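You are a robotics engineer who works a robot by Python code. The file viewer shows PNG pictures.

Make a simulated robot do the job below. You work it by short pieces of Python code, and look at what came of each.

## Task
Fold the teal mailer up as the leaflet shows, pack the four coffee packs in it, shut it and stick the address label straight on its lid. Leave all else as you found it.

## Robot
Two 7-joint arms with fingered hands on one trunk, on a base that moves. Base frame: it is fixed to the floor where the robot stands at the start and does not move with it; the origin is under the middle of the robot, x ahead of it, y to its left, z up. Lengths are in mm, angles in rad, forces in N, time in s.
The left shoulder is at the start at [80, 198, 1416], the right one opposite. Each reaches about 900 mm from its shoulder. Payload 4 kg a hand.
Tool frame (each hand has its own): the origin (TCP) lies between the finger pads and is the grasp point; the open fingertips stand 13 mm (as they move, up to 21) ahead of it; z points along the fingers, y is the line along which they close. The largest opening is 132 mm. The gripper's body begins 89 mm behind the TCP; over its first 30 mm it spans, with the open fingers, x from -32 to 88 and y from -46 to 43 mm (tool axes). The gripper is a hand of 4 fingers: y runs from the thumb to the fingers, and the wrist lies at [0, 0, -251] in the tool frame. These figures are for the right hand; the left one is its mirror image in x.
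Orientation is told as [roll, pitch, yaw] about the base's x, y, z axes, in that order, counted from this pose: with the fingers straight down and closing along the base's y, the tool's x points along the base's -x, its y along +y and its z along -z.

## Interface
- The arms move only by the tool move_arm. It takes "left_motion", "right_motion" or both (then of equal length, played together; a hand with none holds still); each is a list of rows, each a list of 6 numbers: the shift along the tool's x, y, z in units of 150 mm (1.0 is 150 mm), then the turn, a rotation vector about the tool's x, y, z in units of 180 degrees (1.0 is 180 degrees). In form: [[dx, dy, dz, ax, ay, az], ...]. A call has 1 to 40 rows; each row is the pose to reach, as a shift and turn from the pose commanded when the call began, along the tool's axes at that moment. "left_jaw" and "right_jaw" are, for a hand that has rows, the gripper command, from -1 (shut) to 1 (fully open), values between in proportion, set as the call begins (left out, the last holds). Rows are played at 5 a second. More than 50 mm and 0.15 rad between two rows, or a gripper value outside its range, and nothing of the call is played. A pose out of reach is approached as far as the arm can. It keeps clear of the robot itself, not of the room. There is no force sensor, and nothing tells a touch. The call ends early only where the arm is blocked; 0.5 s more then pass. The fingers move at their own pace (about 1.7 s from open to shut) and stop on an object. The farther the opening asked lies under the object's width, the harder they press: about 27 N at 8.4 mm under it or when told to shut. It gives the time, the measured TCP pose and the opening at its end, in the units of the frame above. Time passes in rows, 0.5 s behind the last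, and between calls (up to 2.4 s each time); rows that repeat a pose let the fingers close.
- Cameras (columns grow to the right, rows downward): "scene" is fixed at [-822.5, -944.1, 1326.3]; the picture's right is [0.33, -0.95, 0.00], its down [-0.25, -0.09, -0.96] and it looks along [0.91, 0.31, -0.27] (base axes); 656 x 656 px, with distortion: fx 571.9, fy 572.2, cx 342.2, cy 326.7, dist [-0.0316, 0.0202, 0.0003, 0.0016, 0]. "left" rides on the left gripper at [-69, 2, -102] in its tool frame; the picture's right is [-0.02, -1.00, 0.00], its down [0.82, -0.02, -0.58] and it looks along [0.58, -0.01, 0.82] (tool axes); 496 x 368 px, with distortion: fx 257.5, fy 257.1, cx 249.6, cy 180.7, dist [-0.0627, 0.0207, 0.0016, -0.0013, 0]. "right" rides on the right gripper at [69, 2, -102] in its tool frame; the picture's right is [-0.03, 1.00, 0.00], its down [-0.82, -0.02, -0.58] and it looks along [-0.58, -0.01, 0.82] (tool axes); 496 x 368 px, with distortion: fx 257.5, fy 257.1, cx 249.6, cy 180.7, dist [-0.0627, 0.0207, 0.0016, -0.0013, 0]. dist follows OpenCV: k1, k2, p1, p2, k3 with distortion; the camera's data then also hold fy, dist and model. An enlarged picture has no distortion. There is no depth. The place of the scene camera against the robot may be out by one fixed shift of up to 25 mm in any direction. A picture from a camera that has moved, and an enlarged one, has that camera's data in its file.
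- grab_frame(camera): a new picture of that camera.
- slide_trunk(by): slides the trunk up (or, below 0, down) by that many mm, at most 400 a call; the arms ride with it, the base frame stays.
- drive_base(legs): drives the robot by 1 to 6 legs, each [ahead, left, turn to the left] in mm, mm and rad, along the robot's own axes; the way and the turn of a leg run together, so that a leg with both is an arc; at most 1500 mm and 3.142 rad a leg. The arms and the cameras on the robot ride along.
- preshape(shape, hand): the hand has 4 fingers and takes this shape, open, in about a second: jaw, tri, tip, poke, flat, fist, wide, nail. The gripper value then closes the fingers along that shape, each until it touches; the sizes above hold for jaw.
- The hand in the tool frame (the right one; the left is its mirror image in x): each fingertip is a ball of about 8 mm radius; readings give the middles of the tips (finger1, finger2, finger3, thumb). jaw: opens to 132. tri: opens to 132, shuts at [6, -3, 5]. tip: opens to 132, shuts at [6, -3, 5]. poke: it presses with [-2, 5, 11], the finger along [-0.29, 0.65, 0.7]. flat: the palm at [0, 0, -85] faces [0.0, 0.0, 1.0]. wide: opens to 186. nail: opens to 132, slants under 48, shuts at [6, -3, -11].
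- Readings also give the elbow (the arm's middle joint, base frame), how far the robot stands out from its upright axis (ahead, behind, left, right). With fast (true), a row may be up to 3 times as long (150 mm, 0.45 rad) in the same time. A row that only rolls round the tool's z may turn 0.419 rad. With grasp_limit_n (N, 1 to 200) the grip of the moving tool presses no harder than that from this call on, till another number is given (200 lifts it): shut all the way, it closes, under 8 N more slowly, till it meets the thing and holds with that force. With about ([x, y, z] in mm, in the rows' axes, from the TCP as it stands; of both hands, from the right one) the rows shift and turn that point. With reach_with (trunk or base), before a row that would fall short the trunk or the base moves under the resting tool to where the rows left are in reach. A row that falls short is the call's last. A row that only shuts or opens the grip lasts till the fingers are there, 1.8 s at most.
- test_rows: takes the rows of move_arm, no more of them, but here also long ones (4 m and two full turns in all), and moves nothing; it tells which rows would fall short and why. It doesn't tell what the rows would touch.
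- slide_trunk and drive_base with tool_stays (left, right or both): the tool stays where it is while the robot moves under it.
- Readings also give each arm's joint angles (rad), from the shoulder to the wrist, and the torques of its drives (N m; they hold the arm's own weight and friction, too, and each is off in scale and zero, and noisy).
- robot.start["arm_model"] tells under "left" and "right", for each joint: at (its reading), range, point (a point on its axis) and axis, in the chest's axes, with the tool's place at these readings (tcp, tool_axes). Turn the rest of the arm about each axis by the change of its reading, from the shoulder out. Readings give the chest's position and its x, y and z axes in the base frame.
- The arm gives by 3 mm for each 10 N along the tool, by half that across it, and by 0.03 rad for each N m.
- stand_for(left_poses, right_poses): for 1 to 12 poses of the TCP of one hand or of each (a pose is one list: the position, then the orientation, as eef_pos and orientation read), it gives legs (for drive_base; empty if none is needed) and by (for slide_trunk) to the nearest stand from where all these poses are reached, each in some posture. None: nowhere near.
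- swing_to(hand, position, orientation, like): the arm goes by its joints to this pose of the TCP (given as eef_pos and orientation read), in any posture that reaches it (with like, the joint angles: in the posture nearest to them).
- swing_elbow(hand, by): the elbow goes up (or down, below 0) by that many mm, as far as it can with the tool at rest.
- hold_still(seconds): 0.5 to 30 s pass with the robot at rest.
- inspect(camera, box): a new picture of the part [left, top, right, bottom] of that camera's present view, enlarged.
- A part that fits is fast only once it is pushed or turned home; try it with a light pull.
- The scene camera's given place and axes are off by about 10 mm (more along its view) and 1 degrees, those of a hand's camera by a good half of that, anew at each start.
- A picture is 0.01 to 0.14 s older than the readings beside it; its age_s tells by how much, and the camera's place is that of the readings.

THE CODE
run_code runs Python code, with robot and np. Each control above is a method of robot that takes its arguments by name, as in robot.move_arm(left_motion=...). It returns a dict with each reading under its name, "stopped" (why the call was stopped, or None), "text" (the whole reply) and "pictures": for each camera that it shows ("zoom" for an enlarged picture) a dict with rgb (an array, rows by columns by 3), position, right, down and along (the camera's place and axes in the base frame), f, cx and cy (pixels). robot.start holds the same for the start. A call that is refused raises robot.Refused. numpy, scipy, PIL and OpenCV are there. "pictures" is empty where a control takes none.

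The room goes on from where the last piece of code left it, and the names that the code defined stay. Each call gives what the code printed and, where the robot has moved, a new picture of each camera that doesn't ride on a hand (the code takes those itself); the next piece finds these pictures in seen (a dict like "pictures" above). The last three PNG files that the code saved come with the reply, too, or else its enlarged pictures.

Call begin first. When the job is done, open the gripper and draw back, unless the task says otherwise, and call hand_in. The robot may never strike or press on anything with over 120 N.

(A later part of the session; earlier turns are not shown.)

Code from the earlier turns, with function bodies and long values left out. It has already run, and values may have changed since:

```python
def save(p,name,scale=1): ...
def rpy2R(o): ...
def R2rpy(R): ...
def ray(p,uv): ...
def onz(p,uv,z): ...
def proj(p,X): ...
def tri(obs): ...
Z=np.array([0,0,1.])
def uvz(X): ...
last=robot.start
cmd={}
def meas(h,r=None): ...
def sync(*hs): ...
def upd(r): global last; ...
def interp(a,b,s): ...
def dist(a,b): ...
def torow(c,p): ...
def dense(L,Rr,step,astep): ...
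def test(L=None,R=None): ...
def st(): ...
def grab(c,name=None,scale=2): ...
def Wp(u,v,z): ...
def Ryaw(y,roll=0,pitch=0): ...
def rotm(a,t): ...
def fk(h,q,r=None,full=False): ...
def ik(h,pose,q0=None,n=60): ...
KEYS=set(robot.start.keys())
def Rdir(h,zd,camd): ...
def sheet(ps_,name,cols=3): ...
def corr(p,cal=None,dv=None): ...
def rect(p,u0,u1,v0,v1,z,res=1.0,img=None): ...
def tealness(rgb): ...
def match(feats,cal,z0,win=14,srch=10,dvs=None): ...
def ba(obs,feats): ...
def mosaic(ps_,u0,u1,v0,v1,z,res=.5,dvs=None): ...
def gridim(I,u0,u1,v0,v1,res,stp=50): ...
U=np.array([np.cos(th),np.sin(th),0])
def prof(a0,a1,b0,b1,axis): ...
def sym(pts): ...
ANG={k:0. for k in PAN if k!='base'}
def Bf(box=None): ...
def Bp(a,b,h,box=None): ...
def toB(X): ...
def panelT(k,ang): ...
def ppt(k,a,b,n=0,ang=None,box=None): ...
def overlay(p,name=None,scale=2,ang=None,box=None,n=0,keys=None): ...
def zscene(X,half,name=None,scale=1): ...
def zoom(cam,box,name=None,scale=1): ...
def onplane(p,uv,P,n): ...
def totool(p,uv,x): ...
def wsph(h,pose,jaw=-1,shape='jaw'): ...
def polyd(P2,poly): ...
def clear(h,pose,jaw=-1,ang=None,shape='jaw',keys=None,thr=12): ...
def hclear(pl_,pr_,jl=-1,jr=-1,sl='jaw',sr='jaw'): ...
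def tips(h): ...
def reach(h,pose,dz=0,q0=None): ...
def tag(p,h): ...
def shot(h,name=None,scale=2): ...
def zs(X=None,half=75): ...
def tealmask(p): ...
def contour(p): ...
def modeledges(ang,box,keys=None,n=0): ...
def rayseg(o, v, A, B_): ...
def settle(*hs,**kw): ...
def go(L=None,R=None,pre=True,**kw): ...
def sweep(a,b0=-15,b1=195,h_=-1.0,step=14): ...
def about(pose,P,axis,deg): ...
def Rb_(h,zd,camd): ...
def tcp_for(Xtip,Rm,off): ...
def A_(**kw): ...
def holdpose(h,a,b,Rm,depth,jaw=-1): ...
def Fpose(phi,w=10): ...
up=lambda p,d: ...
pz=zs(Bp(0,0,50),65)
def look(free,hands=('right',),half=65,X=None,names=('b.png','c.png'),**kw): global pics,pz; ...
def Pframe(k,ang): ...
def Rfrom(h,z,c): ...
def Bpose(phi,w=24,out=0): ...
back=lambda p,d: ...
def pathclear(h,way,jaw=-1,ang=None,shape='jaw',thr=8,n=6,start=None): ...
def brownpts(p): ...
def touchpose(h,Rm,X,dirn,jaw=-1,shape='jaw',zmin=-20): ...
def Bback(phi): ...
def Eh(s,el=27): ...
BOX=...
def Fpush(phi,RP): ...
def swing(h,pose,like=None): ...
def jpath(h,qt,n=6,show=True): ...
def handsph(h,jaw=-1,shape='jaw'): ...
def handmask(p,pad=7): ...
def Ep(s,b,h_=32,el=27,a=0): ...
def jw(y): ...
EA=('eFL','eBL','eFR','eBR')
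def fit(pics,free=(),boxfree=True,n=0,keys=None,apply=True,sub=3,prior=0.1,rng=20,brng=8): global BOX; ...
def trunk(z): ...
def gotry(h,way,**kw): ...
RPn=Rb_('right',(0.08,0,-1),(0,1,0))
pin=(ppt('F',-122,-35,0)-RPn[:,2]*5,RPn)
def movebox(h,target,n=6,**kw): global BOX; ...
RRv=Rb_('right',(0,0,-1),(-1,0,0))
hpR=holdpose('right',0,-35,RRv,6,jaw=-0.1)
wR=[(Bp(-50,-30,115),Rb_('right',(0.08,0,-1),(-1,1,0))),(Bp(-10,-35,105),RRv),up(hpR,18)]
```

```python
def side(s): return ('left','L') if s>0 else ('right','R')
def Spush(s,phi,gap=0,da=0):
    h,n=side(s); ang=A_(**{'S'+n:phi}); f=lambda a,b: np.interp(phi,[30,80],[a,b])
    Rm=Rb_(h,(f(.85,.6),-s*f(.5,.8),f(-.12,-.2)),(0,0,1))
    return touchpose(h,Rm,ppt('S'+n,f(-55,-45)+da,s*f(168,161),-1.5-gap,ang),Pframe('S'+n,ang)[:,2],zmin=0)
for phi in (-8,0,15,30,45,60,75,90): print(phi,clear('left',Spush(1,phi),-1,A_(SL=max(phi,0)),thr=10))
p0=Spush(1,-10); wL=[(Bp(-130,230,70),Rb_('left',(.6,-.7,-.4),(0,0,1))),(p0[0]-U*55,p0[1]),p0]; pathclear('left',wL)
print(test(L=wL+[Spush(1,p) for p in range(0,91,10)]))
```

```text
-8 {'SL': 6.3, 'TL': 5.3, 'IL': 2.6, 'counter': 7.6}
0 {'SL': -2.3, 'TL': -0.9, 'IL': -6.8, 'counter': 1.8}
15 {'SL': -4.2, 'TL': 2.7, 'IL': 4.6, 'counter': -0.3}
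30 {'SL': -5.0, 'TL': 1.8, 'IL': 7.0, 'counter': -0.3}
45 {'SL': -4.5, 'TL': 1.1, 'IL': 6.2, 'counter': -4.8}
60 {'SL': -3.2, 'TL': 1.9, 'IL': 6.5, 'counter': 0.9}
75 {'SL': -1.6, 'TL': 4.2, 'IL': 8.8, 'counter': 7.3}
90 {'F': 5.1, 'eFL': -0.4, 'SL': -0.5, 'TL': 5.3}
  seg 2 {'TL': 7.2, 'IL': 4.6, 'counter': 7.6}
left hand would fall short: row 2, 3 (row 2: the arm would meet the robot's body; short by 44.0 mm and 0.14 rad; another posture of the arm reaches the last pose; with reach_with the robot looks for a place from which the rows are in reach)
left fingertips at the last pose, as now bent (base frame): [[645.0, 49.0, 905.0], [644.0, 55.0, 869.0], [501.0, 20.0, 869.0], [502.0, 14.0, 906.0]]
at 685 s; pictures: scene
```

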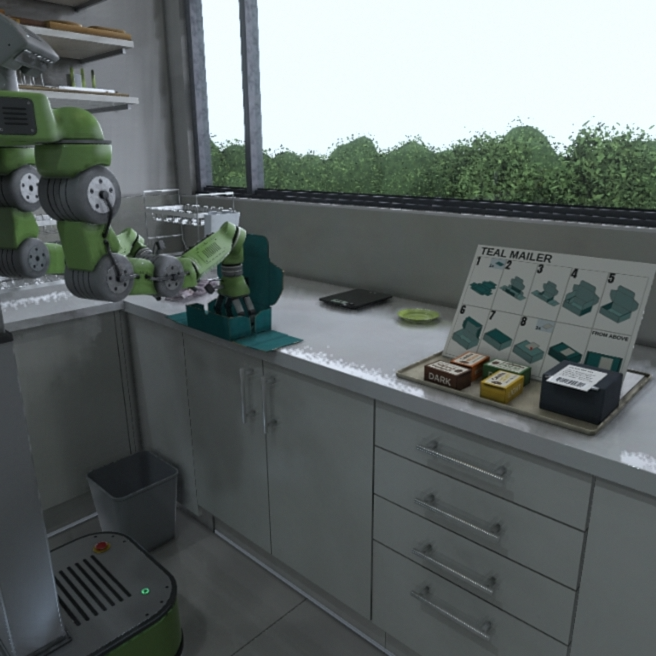

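```python
def Spush(s,phi,gap=0):
    h,n=side(s); ang=A_(**{'S'+n:phi}); f=lambda a,b: np.interp(phi,[55,85],[a,b])
    Rm=Rb_(h,(f(.76,.55),-s*f(.65,.83),f(0,-.15)),(0,0,1))
    return touchpose(h,Rm,ppt('S'+n,f(-59,-48),s*f(168,162),-1.5-gap,ang),Pframe('S'+n,ang)[:,2],zmin=3)
for phi in (-8,0,15,30,45,60,75,90): print(phi,clear('left',Spush(1,phi),-1,A_(SL=max(phi,0)),thr=10))
trunk(1340); sync('left'); st()
p0=Spush(1,-9); wL=[(Bp(-125,215,60),Rb_('left',(.6,-.75,-.3),(0,0,1))),(p0[0]-U*42,p0[1]),p0]; pathclear('left',wL)
print(test(L=wL+[Spush(1,p) for p in range(0,91,10)]))
```

```text
-8 {'SL': 7.3, 'TL': 6.8, 'IL': 5.6}
0 {'SL': -1.0, 'TL': -0.9, 'IL': -3.0, 'counter': 7.0}
15 {'SL': -1.8, 'TL': 2.4, 'IL': 3.1, 'counter': 3.1}
30 {'SL': -2.3, 'TL': 2.3, 'IL': 5.8, 'counter': 3.1}
45 {'SL': -2.8, 'TL': 1.9, 'IL': 6.8, 'counter': 3.2}
60 {'SL': -3.0, 'TL': 2.0, 'IL': 6.9, 'counter': 6.5}
75 {'SL': -1.6, 'TL': 3.4, 'IL': 8.2, 'counter': 9.4}
90 {'F': 4.0, 'eFL': 0.2, 'SL': -0.0, 'TL': 5.6}
left uvz [527.1 347.4 943.3] err [0. 0. 0.] aerr 0.000 grip 131.0 q [0.54, -0.03, 1.19, 0.47, 1.97, -2.44, 0.81]
right uvz [551.3  94.7 867. ] err [-2.6  1.3  7.3] aerr 0.012 grip 58.8 q [-0.34, 0.14, 1.02, 0.62, 0.78, -2.21, -0.46]
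t 687.5 base [49.9, 120.2, -0.411] chest [52.7, 121.5, 1291.6]
  seg 2 {'IL': 6.6, 'TL': 7.7}
every row is in reach
left fingertips at the last pose, as now bent (base frame): [[642.0, 47.0, 905.0], [643.0, 52.0, 869.0], [497.0, 24.0, 869.0], [498.0, 20.0, 906.0]]
at 688 s; pictures: scene
```

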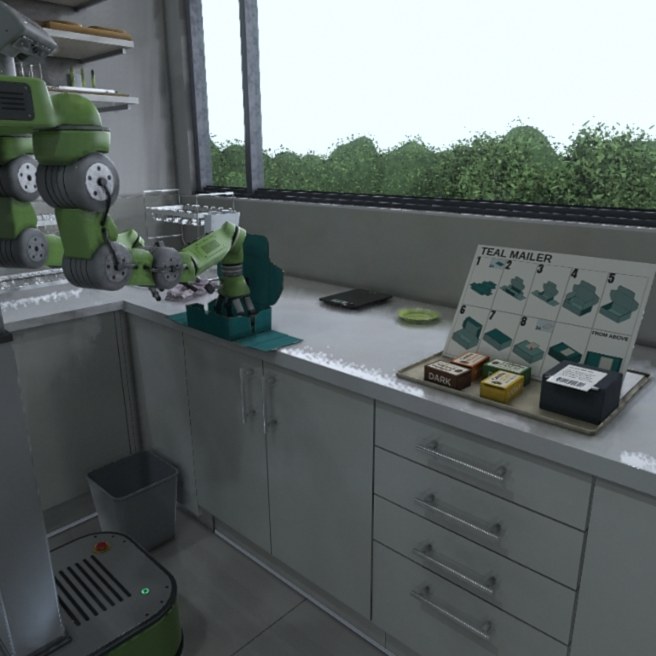

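```python
sh=lambda p,d:(p[0]+d,p[1])
go(L=wL[:2],lj=-1); settle('left'); go(L=sh(p0,-2*U),step=10); print(uvz(tips('left')))
go(L=[sh(Spush(1,p),-2*U) for p in range(0,46,5)],step=6)
ANG.update(SL=45); look(('SL','IL'),hands=('left',),half=75,X=Bp(0,60,70),boxfree=False); st()
```

```text
STOPPED: stopped in row 5 (left hand): the arm was blocked (arm near the robot's body); the commanded pose is now the measured one
NOTE ["stopped in row 5 (left hand): the arm was blocked (arm near the robot's body); the commanded pose is now the measured one"]
ENDED EARLY {'left': [123.513, 0.524]}
Traceback (most recent call last):
  File "code85", line 3, in <module>
    go(L=wL[:2],lj=-1); settle('left'); go(L=sh(p0,-2*U),step=10); print(uvz(tips('left')))
    ~~^^^^^^^^^^^^^^^^
  File "code29", line 10, in go
    return _go(L=L,R=R,**kw)
  File "code8", line 49, in go
    print('ENDED EARLY',{h:np.round(dist(cmd[h],meas(h)),3).tolist() for h in out}); sync(*out.keys()); raise RuntimeError('move ended early')
                                                                                                        ^^^^^^^^^^^^^^^^^^^^^^^^^^^^^^^^^^^^^^
RuntimeError: move ended early
at 689 s; pictures: scene
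```

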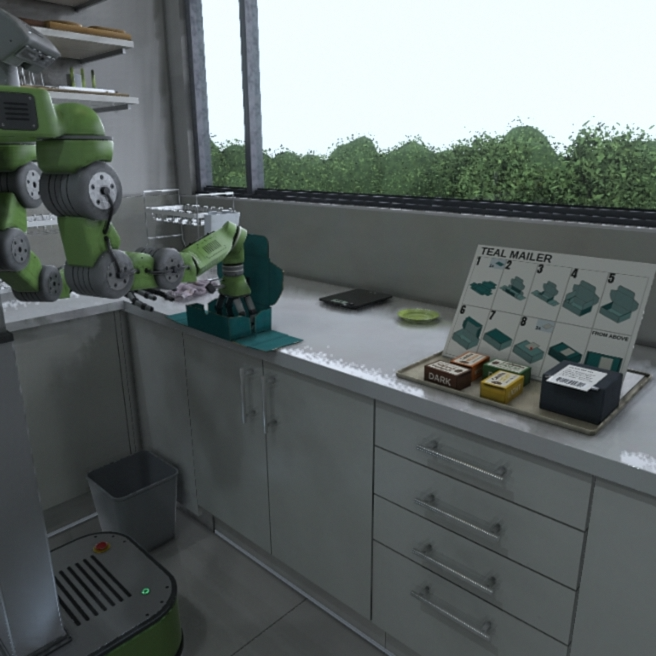

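```python
st(); print(last['text'][:300])
for h in ('left','right'): print(h,uvz(fk(h,last[h+'_joint angles'],full=True)[2]), np.round(last[h+'_joint torques'],1).tolist())
for P in (wL[1],p0):
  for dz in (0,60,120):
    q,e,a=ik('left',(P[0]-Z*dz,P[1])); print(dz,np.round(q,2).tolist(),round(e),uvz(fk('left',q,full=True)[2][[2,3,5]]+Z*dz).tolist())
zoom('scene',[0,130,250,380],'a.png',1.4)
```

```text
left uvz [468.8 349.  922.3] err [0. 0. 0.] aerr 0.000 grip 103.6 q [0.71, -0.56, 1.23, 1.0, 2.0, -2.23, 0.8]
right uvz [554.5  95.4 867.5] err [0.6 2.  7.8] aerr 0.012 grip 59.5 q [-0.34, 0.12, 1.12, 0.55, 0.79, -2.22, -0.44]
t 689.4 base [49.9, 120.2, -0.411] chest [55.9, 119.9, 1275.4]
t: 689.4
left_eef_pos: [566.9, 142.1, 922.3]
left_orientation: [0.03, -1.186, -1.496]
left_grip_width: 103.6
left_shape: jaw
left_fingertips: [[-18.2, 56.6, 3.9], [18.6, 57.8, 4.3], [17.7, -58.6, 5.0], [-19.2, -59.2, 6.1]]
left_joint angles: [0.71, -0.562, 1.232, 1.0, 1.998, -2.234, 0.805]
left_join
left [[  86.6  328.9 1375.2]
 [  86.4  328.8 1275.1]
 [  17.4  271.2 1133.2]
 [ 119.   356.  1023.7]
 [ 196.3  420.4  997.2]
 [ 354.9  552.8 1017.3]
 [ 386.3  495.9  991.2]] [0.4, 6.0, 12.4, 5.9, 1.0, 0.5, 0.0]
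right [[  80.7  -66.1 1375.7]
 [  80.6  -66.2 1275.7]
 [  99.8  -59.8 1109. ]
 [ 261.3   -4.6 1089.1]
 [ 358.9   28.7 1075. ]
 [ 550.6   94.3 1119.9]
 [ 551.4   94.4 1049.9]] [-0.2, 13.3, 13.1, 5.1, -0.0, 0.0, 0.1]
0 [0.66, -0.65, 0.77, 1.0, 2.16, -1.66, 0.04] 0 [[5.345326193955073, 267.0853605088304, 1141.5771349068032], [50.023651718848384, 301.1148175073598, 979.2290627475398], [256.463147533948, 457.969785453876, 814.3555669921429]]
60 [0.66, -0.44, 0.6, 0.79, 2.2, -1.68, -0.13] 0 [[28.6445850677453, 284.79445018738994, 1183.6476983168618], [76.86388644169482, 321.5131208997935, 1022.9067593792245], [256.5128570489434, 457.9816666332854, 814.3221937031301]]
120 [0.66, -0.14, 0.33, 0.51, 2.26, -1.73, -0.35] 0 [[68.00438317454494, 314.70520005037866, 1228.7352121494362], [121.71905189162088, 355.60654486514693, 1070.7707947385495], [256.5088041690177, 457.9785986180099, 814.3373910870109]]
0 [0.56, -0.53, 0.73, 0.94, 2.15, -1.53, 0.01] 0 [[14.305860758168036, 284.6440470831315, 1129.9754549292968], [73.64167679955831, 320.8906992370899, 972.8879848122582], [298.3470844145691, 457.97203192321706, 814.3934389244334]]
60 [0.56, -0.32, 0.54, 0.73, 2.22, -1.57, -0.17] 0 [[41.64884379497105, 301.34183780284224, 1175.5537080691774], [103.38941350118884, 339.0404136417016, 1019.7399535842724], [298.50359079384094, 457.9784488520615, 814.338876290529]]
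120 [0.56, 0.04, 0.22, 0.42, 2.31, -1.65, -0.42] 0 [[91.70361913048117, 331.8837472142502, 1227.2344377028369], [158.33226716117565, 372.57494770208075, 1074.21221220633], [298.47445360803613, 457.9556562053713, 814.4480427600902]]
at 691 s; pictures: a.png
```

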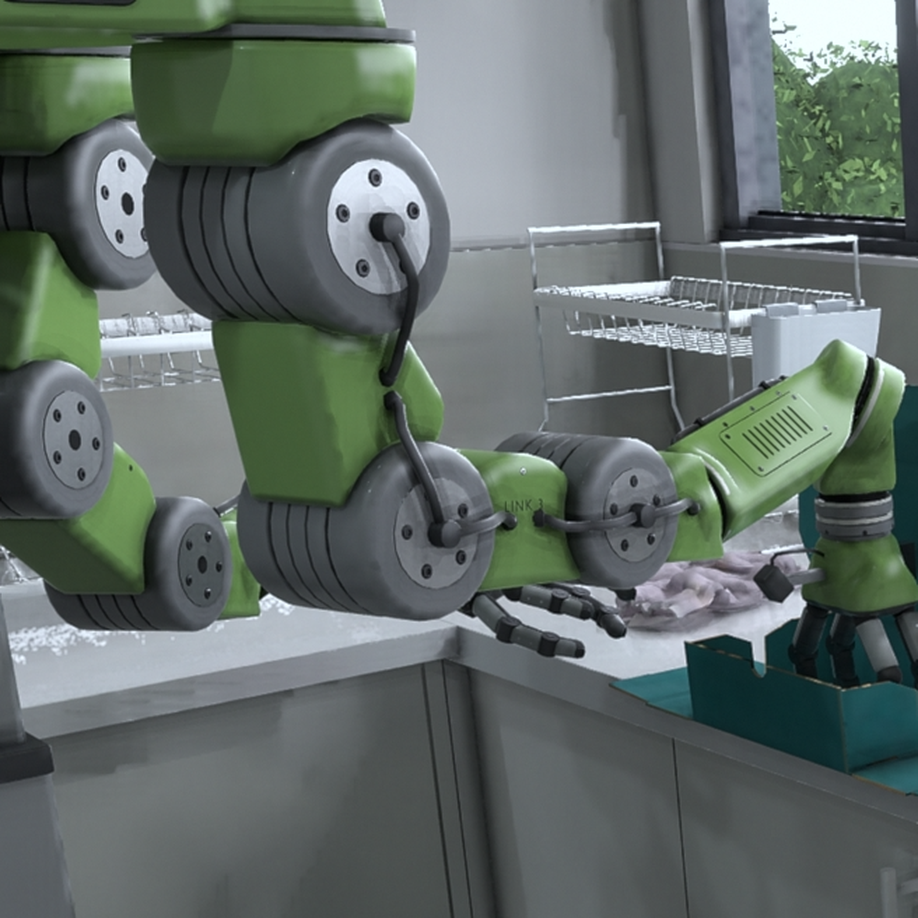

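```python
def trunk(z):
    r=upd(robot.slide_trunk(by=float(z-last['chest position'][2]),tool_stays='both'))
    print('trunk',last['chest position'][2],[l for l in r['text'].split('\n') if l.split(':')[0] not in KEYS])
go(R=up(hpR,16),step=8); trunk(1385); sync(); go(R=up(hpR,16)); settle('right'); go(R=hpR,step=5,hold=1); st()
print(test(L=wL+[Spush(1,p) for p in range(0,91,10)]))
```

```text
trunk 1309.8 ['right hand out of reach, approached as far as the arm can: row 1']
left uvz [468.2 348.1 921.6] err [-0.1  0.1  0.7] aerr 0.002 grip 0.0 q [0.71, -0.54, 1.2, 0.89, 1.93, -2.16, 0.65]
right uvz [553.4  95.4 867.1] err [-0.5  2.   7.4] aerr 0.004 grip 59.0 q [-0.34, 0.14, 1.05, 0.5, 0.71, -2.09, -0.53]
t 699.5 base [49.8, 120.2, -0.413] chest [51.8, 120.8, 1310.8]
every row is in reach
left fingertips at the last pose, as now bent (base frame): [[572.0, 34.0, 906.0], [571.0, 39.0, 871.0], [562.0, 38.0, 871.0], [563.0, 32.0, 907.0]]
at 700 s; pictures: scene
```

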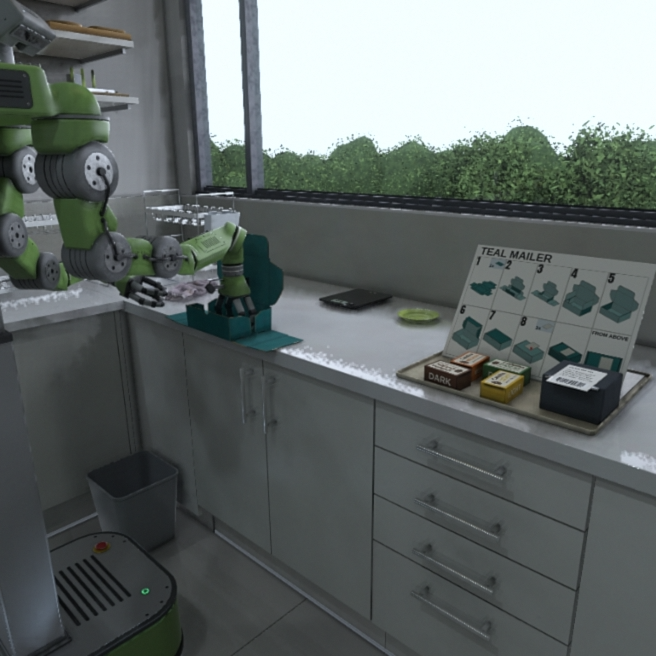

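```python
r=upd(robot.swing_elbow(hand='left',by=-40)); print(np.round(last['left_joint angles'],2).tolist(),uvz(fk('left',last['left_joint angles'],full=True)[2][2:4]).tolist(),last['chest position'])
sync('left')
p0=Spush(1,-9); wL=[(Bp(-112,205,40),Rb_('left',(.6,-.78,-.2),(0,0,1))),(p0[0]-U*34,p0[1])]; pathclear('left',wL)
go(L=wL,step=15,astep=0.06); print(np.round(last['left_joint angles'],2).tolist(),uvz(fk('left',last['left_joint angles'],full=True)[2][2:4]).tolist(),last['chest position'])
settle('left'); go(L=sh(p0,-2*U),step=10); print(uvz(tips('left')))
go(L=[sh(Spush(1,p),-2*U) for p in range(0,46,5)],step=6)
ANG.update(SL=45); look(('SL','IL'),hands=('left',),half=75,X=Bp(0,60,70),boxfree=False); st()
```

```text
[0.71, -0.51, 1.12, 1.06, 2.0, -2.23, 0.81] [[20.09887068687852, 275.69507766638765, 1138.7543081133053], [117.11892856150196, 356.0274950544844, 1021.9403637519019]] [52.7, 120.7, 1285.2]
[0.64, -0.58, 0.7, 0.99, 2.16, -1.63, 0.02] [[8.78958139170082, 274.08113690720444, 1144.7039988870808], [54.80936501732132, 307.22068261630017, 982.546347730519]] [52.4, 120.5, 1285.3]
[[494.1 293.  831.9]
 [493.4 292.7 795.6]
 [487.9 286.4 795.7]
 [487.9 286.7 832. ]]
fit box [554.1 128.4  -0.4] {'SL': 43.0, 'IL': 0.9} med 1.04 inl 0.79
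left uvz [494.2 293.4 867.2] err [-0.1 -0.3 -2.1] aerr 0.004 grip 0.0 q [0.55, -0.61, 0.8, 1.09, 2.1, -1.5, 0.14]
right uvz [553.7  95.  867.5] err [-0.2  1.5  7.8] aerr 0.005 grip 59.0 q [-0.34, 0.13, 1.2, 0.38, 0.72, -2.11, -0.52]
t 708.7 base [49.9, 120.2, -0.411] chest [52.6, 120.6, 1285.3]
at 709 s; pictures: scene, b.png, c.png
```

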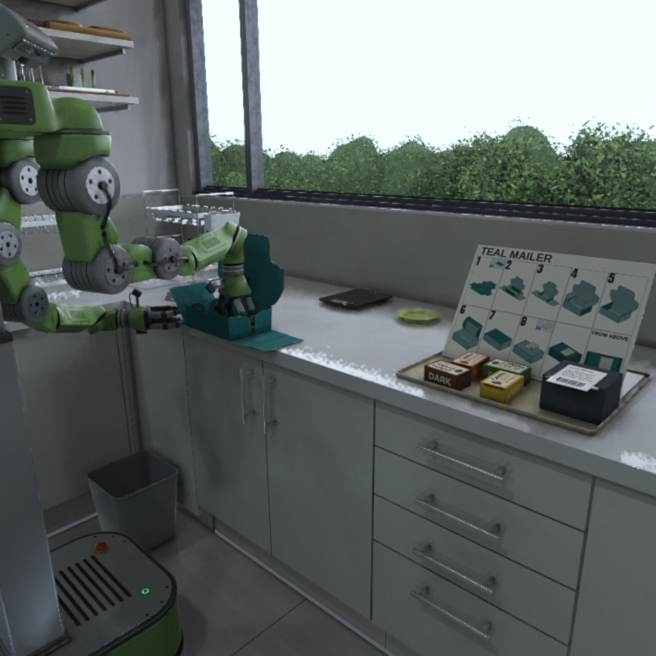

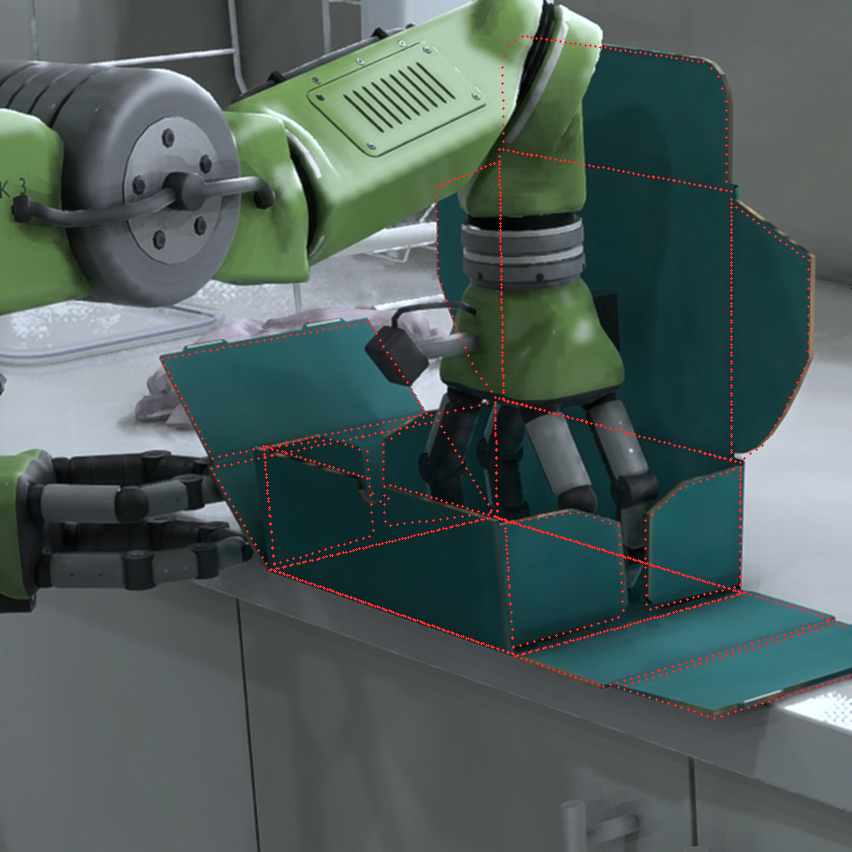

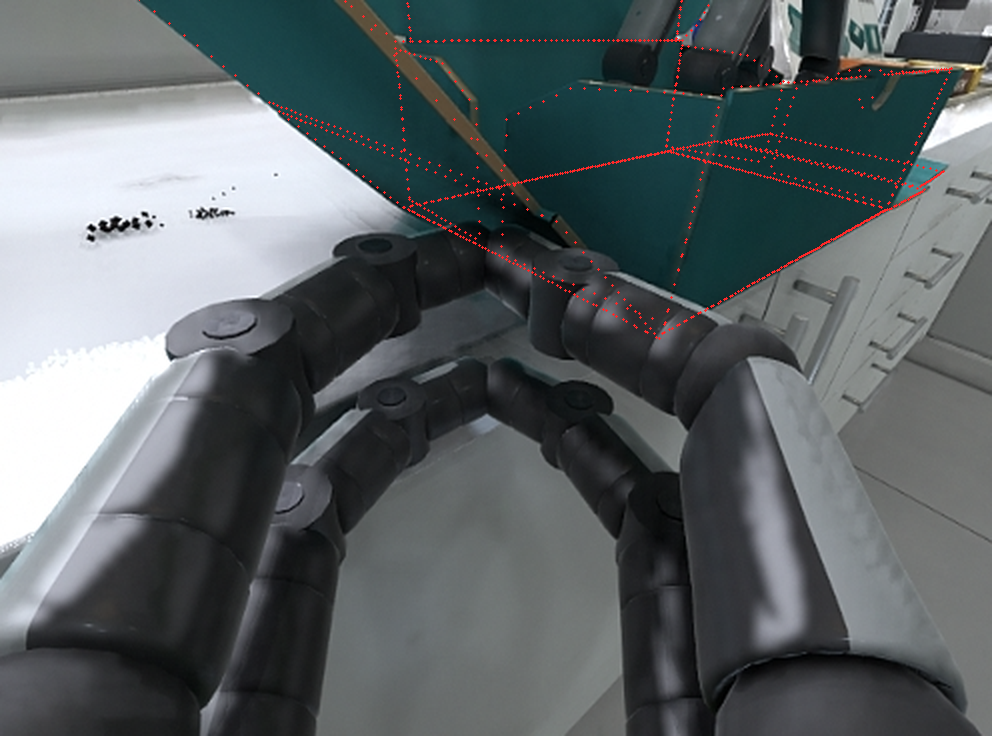

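```python
go(L=[sh(Spush(1,p),-2*U*max(0,(75-p)/25)) for p in range(50,91,5)]+[Spush(1,92)],step=6,hold=1)
ANG.update(SL=89,eFL=90,eBL=90); look(('SL','IL','F','B'),hands=('left',),half=75,X=Bp(0,60,70),boxfree=True); st(); print(toB(tips('left')))
```

```text
fit box [554.1 128.7  -0.2] {'SL': 89.2, 'IL': 4.7, 'F': 87.3, 'B': 85.0} med 0.63 inl 0.90
left uvz [509.  254.9 888.3] err [ 1.3  1.4 -0.6] aerr 0.003 grip 0.0 q [0.46, -0.5, 0.9, 1.05, 1.96, -1.7, 0.42]
right uvz [553.9  95.4 867.4] err [-0.   1.9  7.7] aerr 0.012 grip 59.2 q [-0.34, 0.12, 1.2, 0.39, 0.72, -2.1, -0.52]
t 711.1 base [49.9, 120.2, -0.411] chest [52.7, 120.9, 1285.3]
[[-37.5 122.2  54.5]
 [-41.2 126.5  18.6]
 [-48.1 121.9  18.7]
 [-46.4 117.8  54.4]]
at 711 s; pictures: scene, b.png, c.png
```

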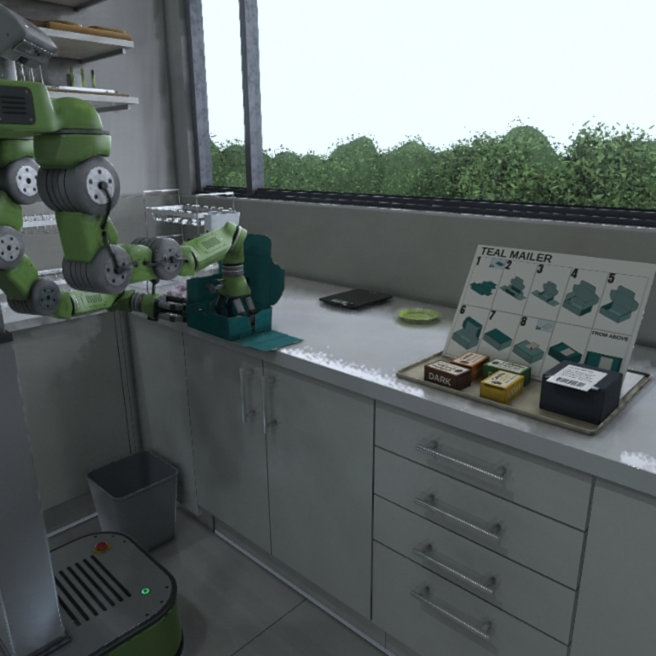

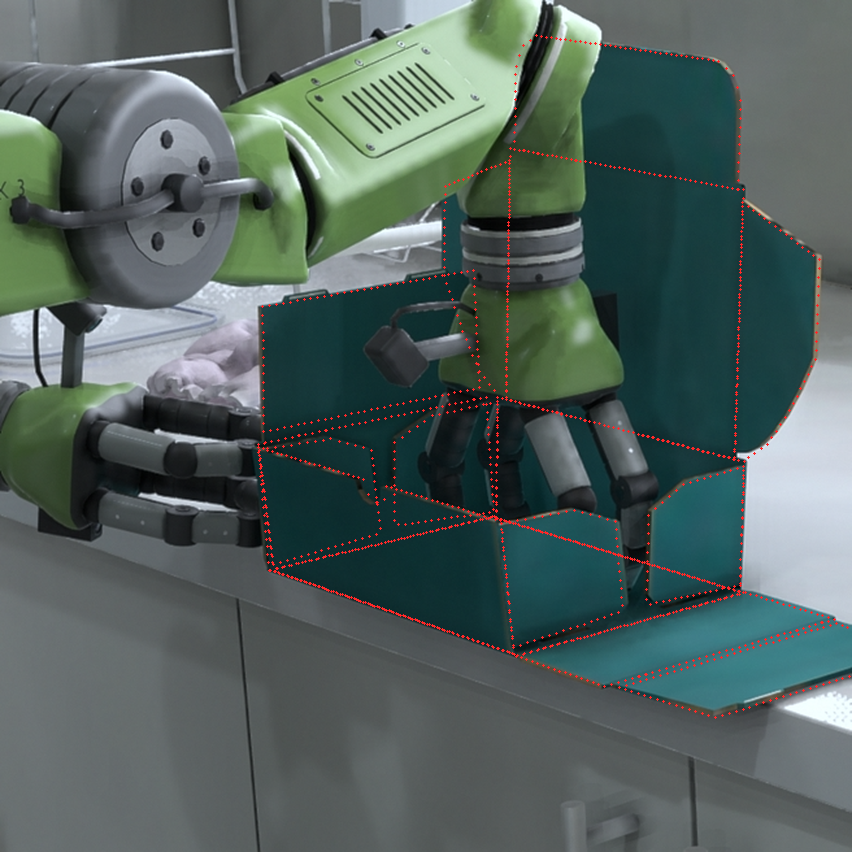

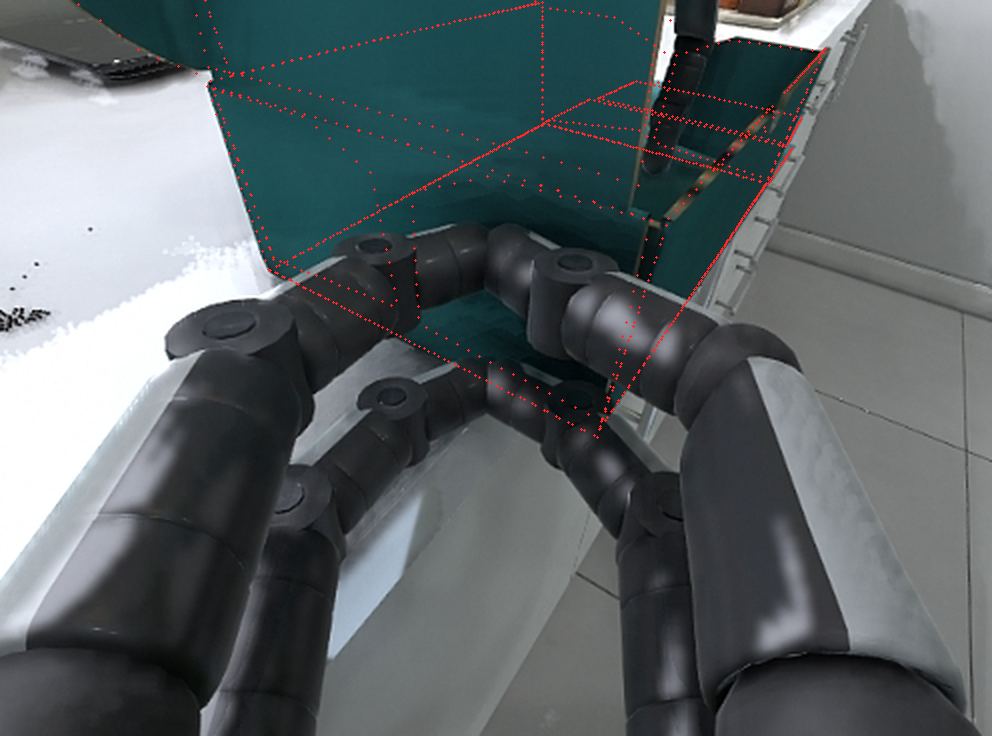

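```python
upd(robot.hold_still(seconds=20))
go(L=[Spush(1,p) for p in range(86,59,-5)]+[sh(Spush(1,60,gap=25),Z*10-U*10)],step=6,hold=1)
ANG.update(SL=68,eFL=86,eBL=86,IL=2); look(('SL','IL','F','B','eFL','eBL'),hands=('left',),half=75,X=Bp(0,60,70),boxfree=False); st()
```

```text
fit box [554.1 128.7  -0.2] {'SL': 66.3, 'IL': 2.2, 'F': 83.3, 'B': 84.9, 'eFL': 90.0, 'eBL': 86.6} med 0.66 inl 0.89
left uvz [488.2 305.2 876.4] err [ 0.6  1.1 -1.2] aerr 0.007 grip 0.0 q [0.61, -0.6, 0.82, 1.11, 2.08, -1.61, 0.23]
right uvz [554.7  95.7 867.6] err [0.8 2.3 7.9] aerr 0.006 grip 59.8 q [-0.34, 0.13, 1.2, 0.38, 0.72, -2.1, -0.52]
t 733.8 base [49.9, 120.2, -0.411] chest [52.7, 120.7, 1285.3]
at 734 s; pictures: scene, b.png, c.png
```

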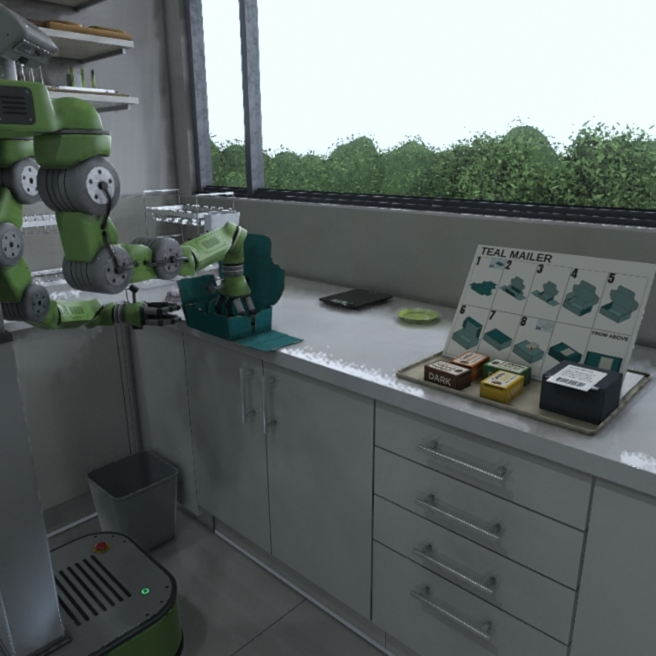

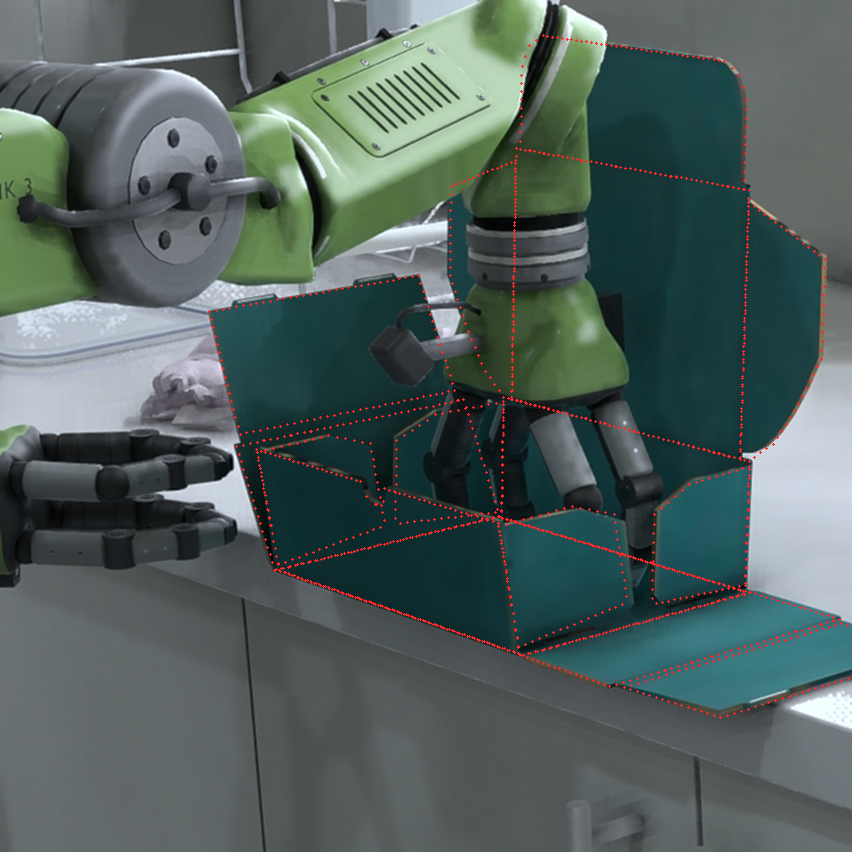

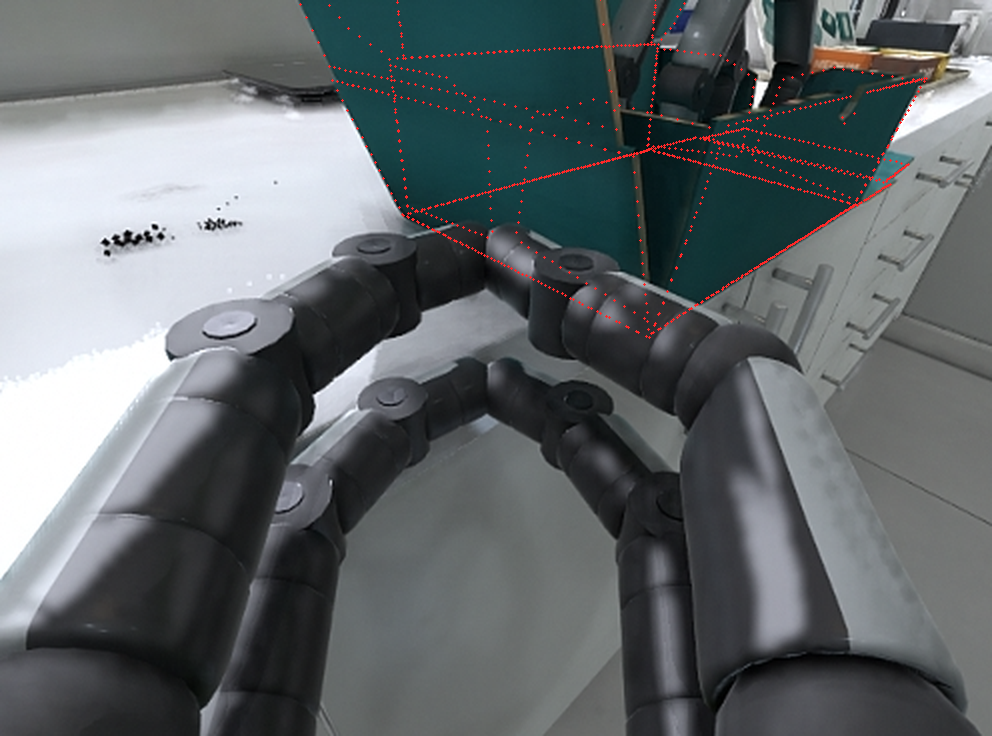

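```python
RLv=Rb_('left',(0,0,-1),(-1,0,0)); hp=holdpose('left',0,32,RLv,6,jaw=-0.1)
wR=[up(hpR,20),(Bp(-10,-35,105),RRv),(Bp(-30,-120,115),Rb_('right',(0.1,.2,-1),(-1,.3,0))),(Bp(-50,-200,100),Rb_('right',(0.3,.7,-1),(0,1,0))),(Bp(-90,-205,60),Rb_('right',(.5,.8,-.4),(0,0,1)))]; pathclear('right',wR,-.1)
go(R=wR,step=25,astep=0.1); sync()
wL=[(Bp(-115,165,60),Rb_('left',(.6,-.7,-.4),(0,0,1))),(Bp(-115,130,120),Rb_('left',(.5,-.5,-1),(0,-1,0))),(Bp(-60,50,120),Rb_('left',(.15,-.1,-1),(-1,-.4,0))),(Bp(-10,32,105),RLv),up(hp,18)]; pathclear('left',wL,-.1,thr=12)
print(test(L=wL)); st()
```

```text
seg 0 {'base': -2.7, 'counter': 0.3}
STOPPED: stopped in row 30 (right hand): the arm was blocked (arm near the robot's body); the commanded pose is now the measured one
NOTE ["stopped in row 30 (right hand): the arm was blocked (arm near the robot's body); the commanded pose is now the measured one"]
ENDED EARLY {'right': [15.068, 0.217]}
Traceback (most recent call last):
  File "code91", line 4, in <module>
    go(R=wR,step=25,astep=0.1); sync()
    ~~^^^^^^^^^^^^^^^^^^^^^^^^
  File "code29", line 10, in go
    return _go(L=L,R=R,**kw)
  File "code8", line 49, in go
    print('ENDED EARLY',{h:np.round(dist(cmd[h],meas(h)),3).tolist() for h in out}); sync(*out.keys()); raise RuntimeError('move ended early')
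                                                                                                        ^^^^^^^^^^^^^^^^^^^^^^^^^^^^^^^^^^^^^^
RuntimeError: move ended early
at 740 s; pictures: scene
```

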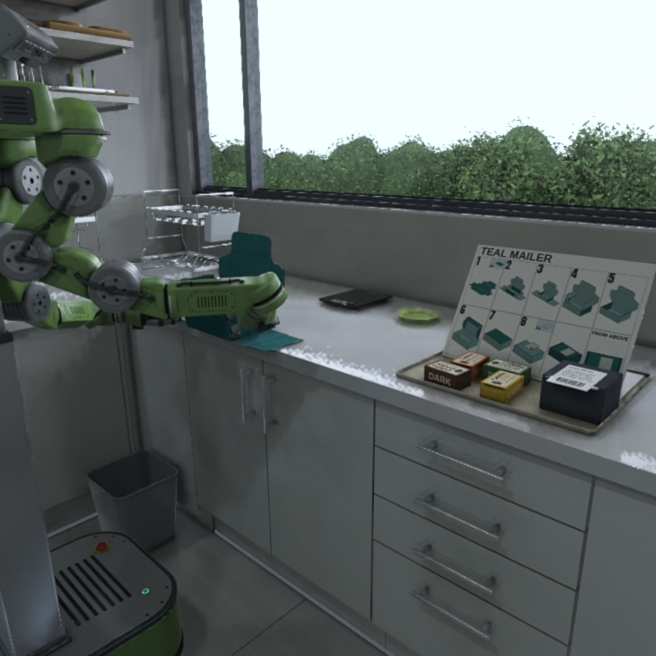

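```python
st(); trunk(1325); sync()
wL=[(Bp(-110,165,60),Rb_('left',(.6,-.7,-.4),(0,0,1))),(Bp(-110,130,120),Rb_('left',(.5,-.5,-1),(0,-1,0))),(Bp(-60,50,120),Rb_('left',(.15,-.1,-1),(-1,-.4,0))),(Bp(-10,32,105),RLv),up(hp,18)]; pathclear('left',wL,-.1,thr=12)
go(L=wL,step=18,astep=0.08,lj=-0.1); settle('left'); go(L=hp,step=5,hold=1); st()
look(('SL','F','B','eFR','eBR'),hands=('right',),half=75,X=Bp(0,0,70))
```

```text
left uvz [490.2 302.3 876.6] err [ 2.6 -1.9 -1. ] aerr 0.008 grip 0.0 q [0.61, -0.6, 0.82, 1.11, 2.08, -1.61, 0.23]
right uvz [472.7 -74.8 923. ] err [0. 0. 0.] aerr 0.000 grip 59.7 q [0.58, -0.72, 1.64, 0.66, 1.72, -2.04, 0.5]
t 740.0 base [49.9, 120.2, -0.411] chest [53.6, 118.0, 1285.3]
trunk 1319.6 []
  seg 0 {'counter': 8.0}
  seg 1 {'IL': -3.2}
STOPPED: stopped in row 5 (left hand): the arm was blocked (arm near the robot's body); the commanded pose is now the measured one
NOTE ["stopped in row 5 (left hand): the arm was blocked (arm near the robot's body); the commanded pose is now the measured one"]
ENDED EARLY {'left': [172.442, 2.516]}
Traceback (most recent call last):
  File "code92", line 4, in <module>
    go(L=wL,step=18,astep=0.08,lj=-0.1); settle('left'); go(L=hp,step=5,hold=1); st()
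    ~~^^^^^^^^^^^^^^^^^^^^^^^^^^^^^^^^^
  File "code29", line 10, in go
    return _go(L=L,R=R,**kw)
  File "code8", line 49, in go
    print('ENDED EARLY',{h:np.round(dist(cmd[h],meas(h)),3).tolist() for h in out}); sync(*out.keys()); raise RuntimeError('move ended early')
                                                                                                        ^^^^^^^^^^^^^^^^^^^^^^^^^^^^^^^^^^^^^^
RuntimeError: move ended early
at 743 s; pictures: scene
```

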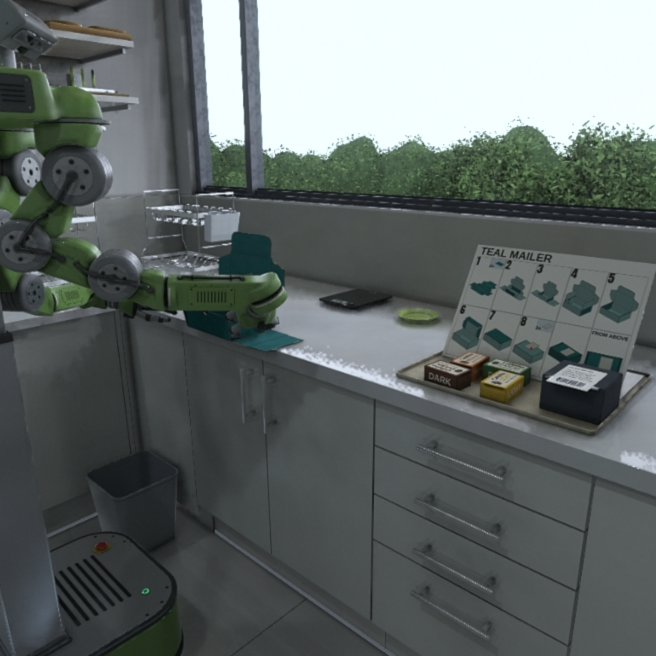

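```python
def pathclear(h,way,jaw=-1,ang=None,shape='jaw',thr=8,n=6,start=None,need=None,skip=()):
    way=[cmd[h] if start is None else start]+list(way); m=99
    for i in range(len(way)-1):
        o={}
        for s in np.linspace(0,1,n+1)[1:]:
            for k,v in clear(h,interp(way[i],way[i+1],s),jaw,ang,shape,thr=thr).items():
                if k not in skip: o[k]=min(v,o.get(k,99)); m=min(m,v)
        if o: print('  seg',i,o)
    if need is not None and m<need: raise RuntimeError('path not clear')
    return m
def safe(h,way,jaw,need=3,shape='jaw',skip=(),**kw):
    way=[way] if isinstance(way,tuple) else way
    pathclear(h,way,jaw,shape=shape,need=need,skip=skip); kw.setdefault('step',22); kw.setdefault('astep',0.09)
    kw['lj' if h=='left' else 'rj']=jaw
    return gotry(h,way,**kw)
st()
wL=[(Bp(-70,215,70),Rb_('left',(.4,-.8,-.35),(0,0,1))),(Bp(-25,225,150),Rb_('left',(.2,-.7,-.8),(0,-1,0))),(Bp(-25,160,185),Rb_('left',(.15,-.35,-1),(-1,-.8,0))),(Bp(-15,40,160),Rb_('left',(.1,0,-1),(-1,0,0))),(Bp(-5,32,105),RLv),up(hp,18)]
safe('left',wL,-0.1); settle('left'); go(L=hp,step=5,hold=1); st()
look(('SL','F','B','eFR','eBR'),hands=('right',),half=75,X=Bp(0,0,70))
```

```text
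left uvz [467.1 302.1 894.4] err [0. 0. 0.] aerr 0.000 grip 59.3 q [0.64, -0.71, 0.92, 1.24, 1.89, -1.69, 0.41]
right uvz [473.7 -74.9 922.5] err [0.1 0.2 0.3] aerr 0.000 grip 59.7 q [0.58, -0.71, 1.66, 0.56, 1.68, -1.99, 0.41]
t 743.2 base [49.9, 120.2, -0.411] chest [53.3, 118.9, 1303.9]
left uvz [552.9 159.5 867.2] err [-1.3 -1.2  7.5] aerr 0.012 grip 59.6 q [-0.33, 0.16, 0.84, 0.76, 0.77, -2.19, -0.46]
right uvz [471.3 -75.9 922.4] err [-2.3 -0.8  0.2] aerr 0.002 grip 59.7 q [0.58, -0.67, 1.54, 0.64, 1.68, -1.99, 0.41]
t 753.6 base [49.9, 120.2, -0.411] chest [51.2, 119.1, 1321.0]
fit box [552.7 129.4  -0.1] {'SL': 66.3, 'F': 85.3, 'B': 84.3, 'eFR': 86.0, 'eBR': 84.3} med 0.63 inl 0.80
at 754 s; pictures: scene, b.png, c.png
```

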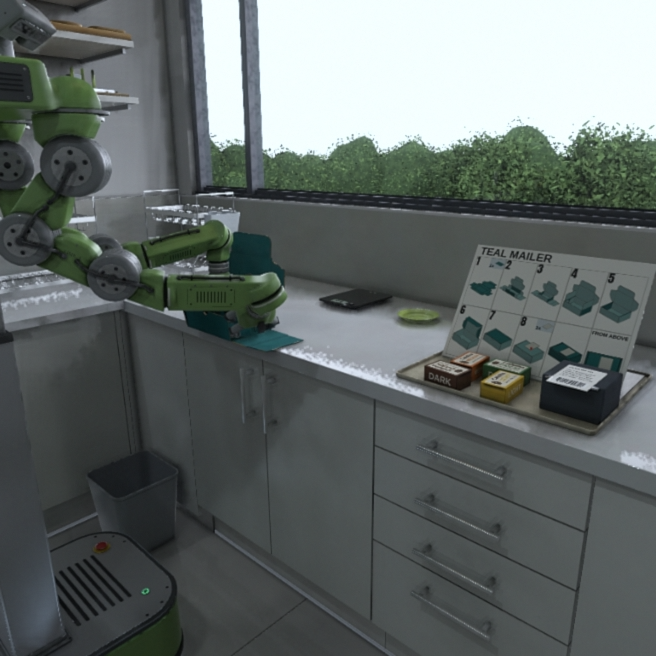

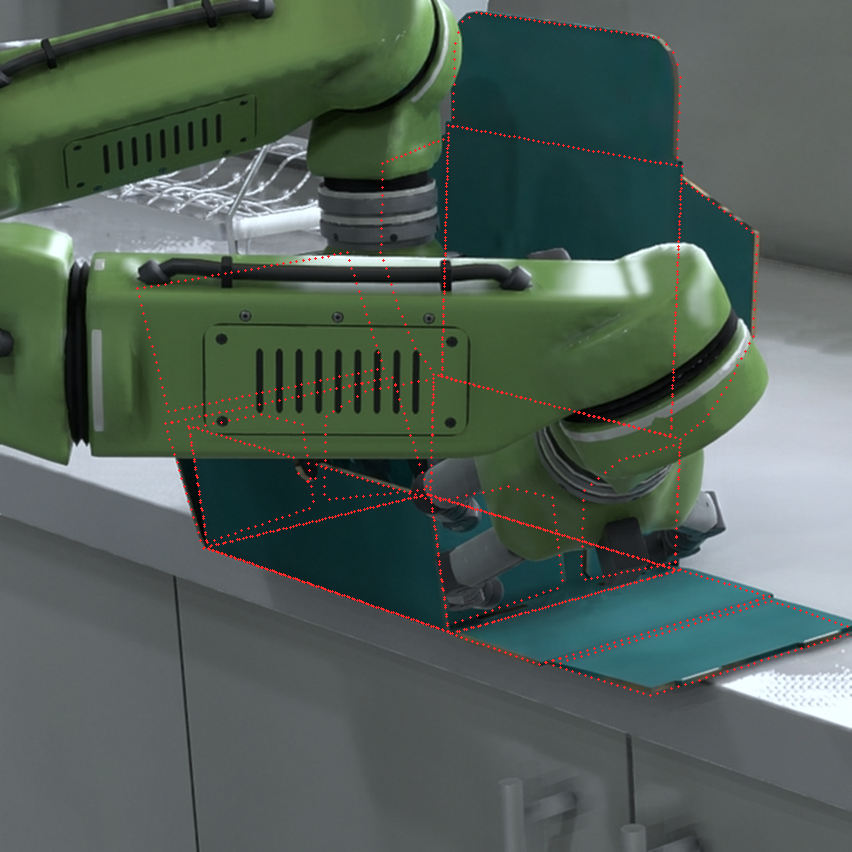

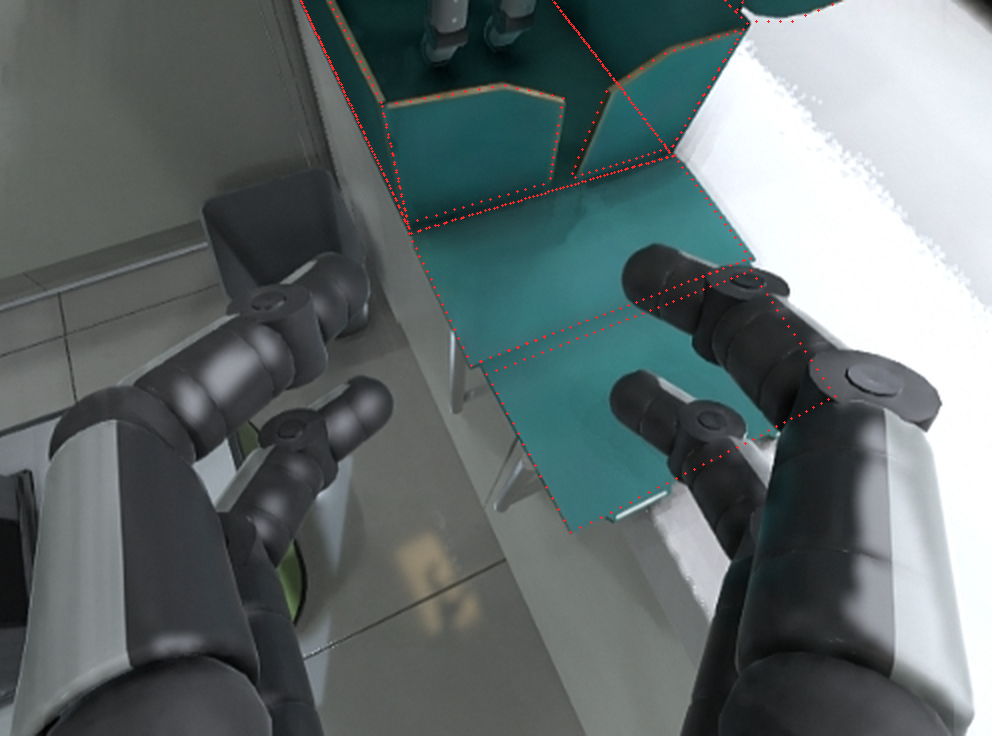

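```python
for u_ in (480,500): print(uvz(onplane(pz,np.array([[512,783],[637,828]])/1.3,Wp(u_,0,0),U)))
print(tri([(corr(pz),np.array([512,783])/1.3),(corr(pics[0]),[456/2,335/2])]), uvz(tri([(corr(pz),np.array([637,828])/1.3),(corr(pics[0]),[524/2,440/2])])[0]))
p0=Spush(-1,-9); C,r_=wsph('right',p0,-1); W_=uvz(C); m=W_[:,0]>450; print((W_[m,2]-r_[m]).min())
wR=[(Bp(-112,-205,40),Rb_('right',(.6,.78,-.2),(0,0,1))),(p0[0]-U*34,p0[1])]; pathclear('right',wR+[p0]); print(test(R=wR+[Spush(-1,p) for p in range(0,91,10)]))
```

```text
[[ 480.   -20.9  784.6]
 [ 480.  -114.1  786.3]]
[[500.    5.9 772.2]
 [500.  -89.4 773.9]]
(array([ 459. , -189.3,  774.3]), [0.27116482902727296, 0.27116482902726385]) [510.7 -69.8 764.9]
785.3526756294123
  seg 2 {'TR': 7.7, 'IR': 6.6}
every row is in reach
right fingertips at the last pose, as now bent (base frame): [[494.0, -216.0, 906.0], [490.0, -220.0, 871.0], [448.0, -158.0, 871.0], [452.0, -154.0, 906.0]]
at 754 s; pictures: scene
```

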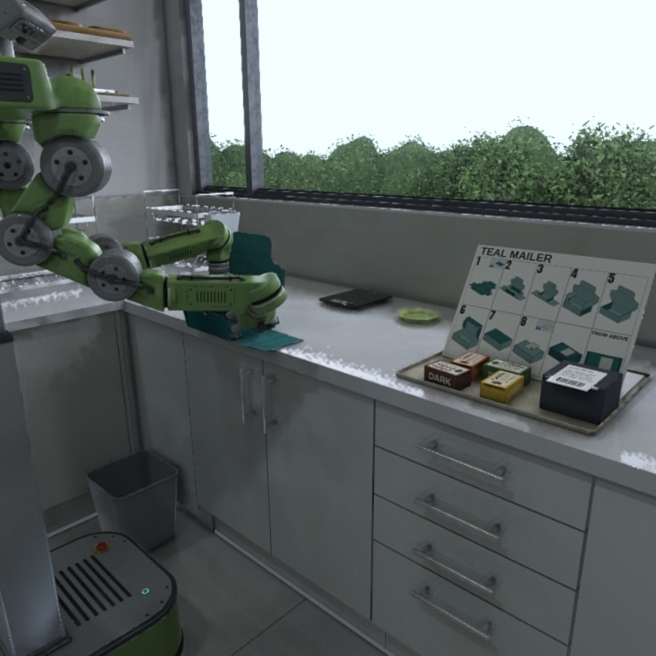

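```python
p0=Spush(-1,-7.5); wR=[(Bp(-112,-205,35),Rb_('right',(.6,.78,-.2),(0,0,1))),(p0[0]-U*34,p0[1])]
go(rj=-1); safe('right',wR,-1,step=12,astep=0.05); settle('right'); go(R=sh(p0,-2*U),step=10); print(uvz(tips('right')))
go(R=[sh(Spush(-1,p),-2*U) for p in range(0,46,5)],step=6)
ANG.update(SR=44); look(('SR',),hands=('right',),half=75,X=Bp(0,0,70),boxfree=False,names=('a.png','c.png'))
assert ANG['SR']>35
go(R=[sh(Spush(-1,p),-2*U*max(0,(75-p)/25)) for p in range(50,91,5)]+[Spush(-1,92)],step=6,hold=1)
ANG.update(SR=89,eFR=90,eBR=90); look(('SR','IR','F','B'),hands=('right',),half=75,X=Bp(0,0,70),boxfree=True); st(); print(toB(tips('right')))
```

```text
STOPPED: stopped in row 7 (right hand): the arm was blocked (arm near the robot's body); the commanded pose is now the measured one
NOTE ["stopped in row 7 (right hand): the arm was blocked (arm near the robot's body); the commanded pose is now the measured one"]
ENDED EARLY {'right': [96.73, 0.47]}
Traceback (most recent call last):
  File "code93", line 16, in safe
    return gotry(h,way,**kw)
  File "code77", line 5, in gotry
    return go(**{('L' if h=='left' else 'R'):way},**kw)
  File "code29", line 10, in go
    return _go(L=L,R=R,**kw)
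  File "code8", line 49, in go
    print('ENDED EARLY',{h:np.round(dist(cmd[h],meas(h)),3).tolist() for h in out}); sync(*out.keys()); raise RuntimeError('move ended early')
                                                                                                        ^^^^^^^^^^^^^^^^^^^^^^^^^^^^^^^^^^^^^^
RuntimeError: move ended early
at 759 s; pictures: scene
```

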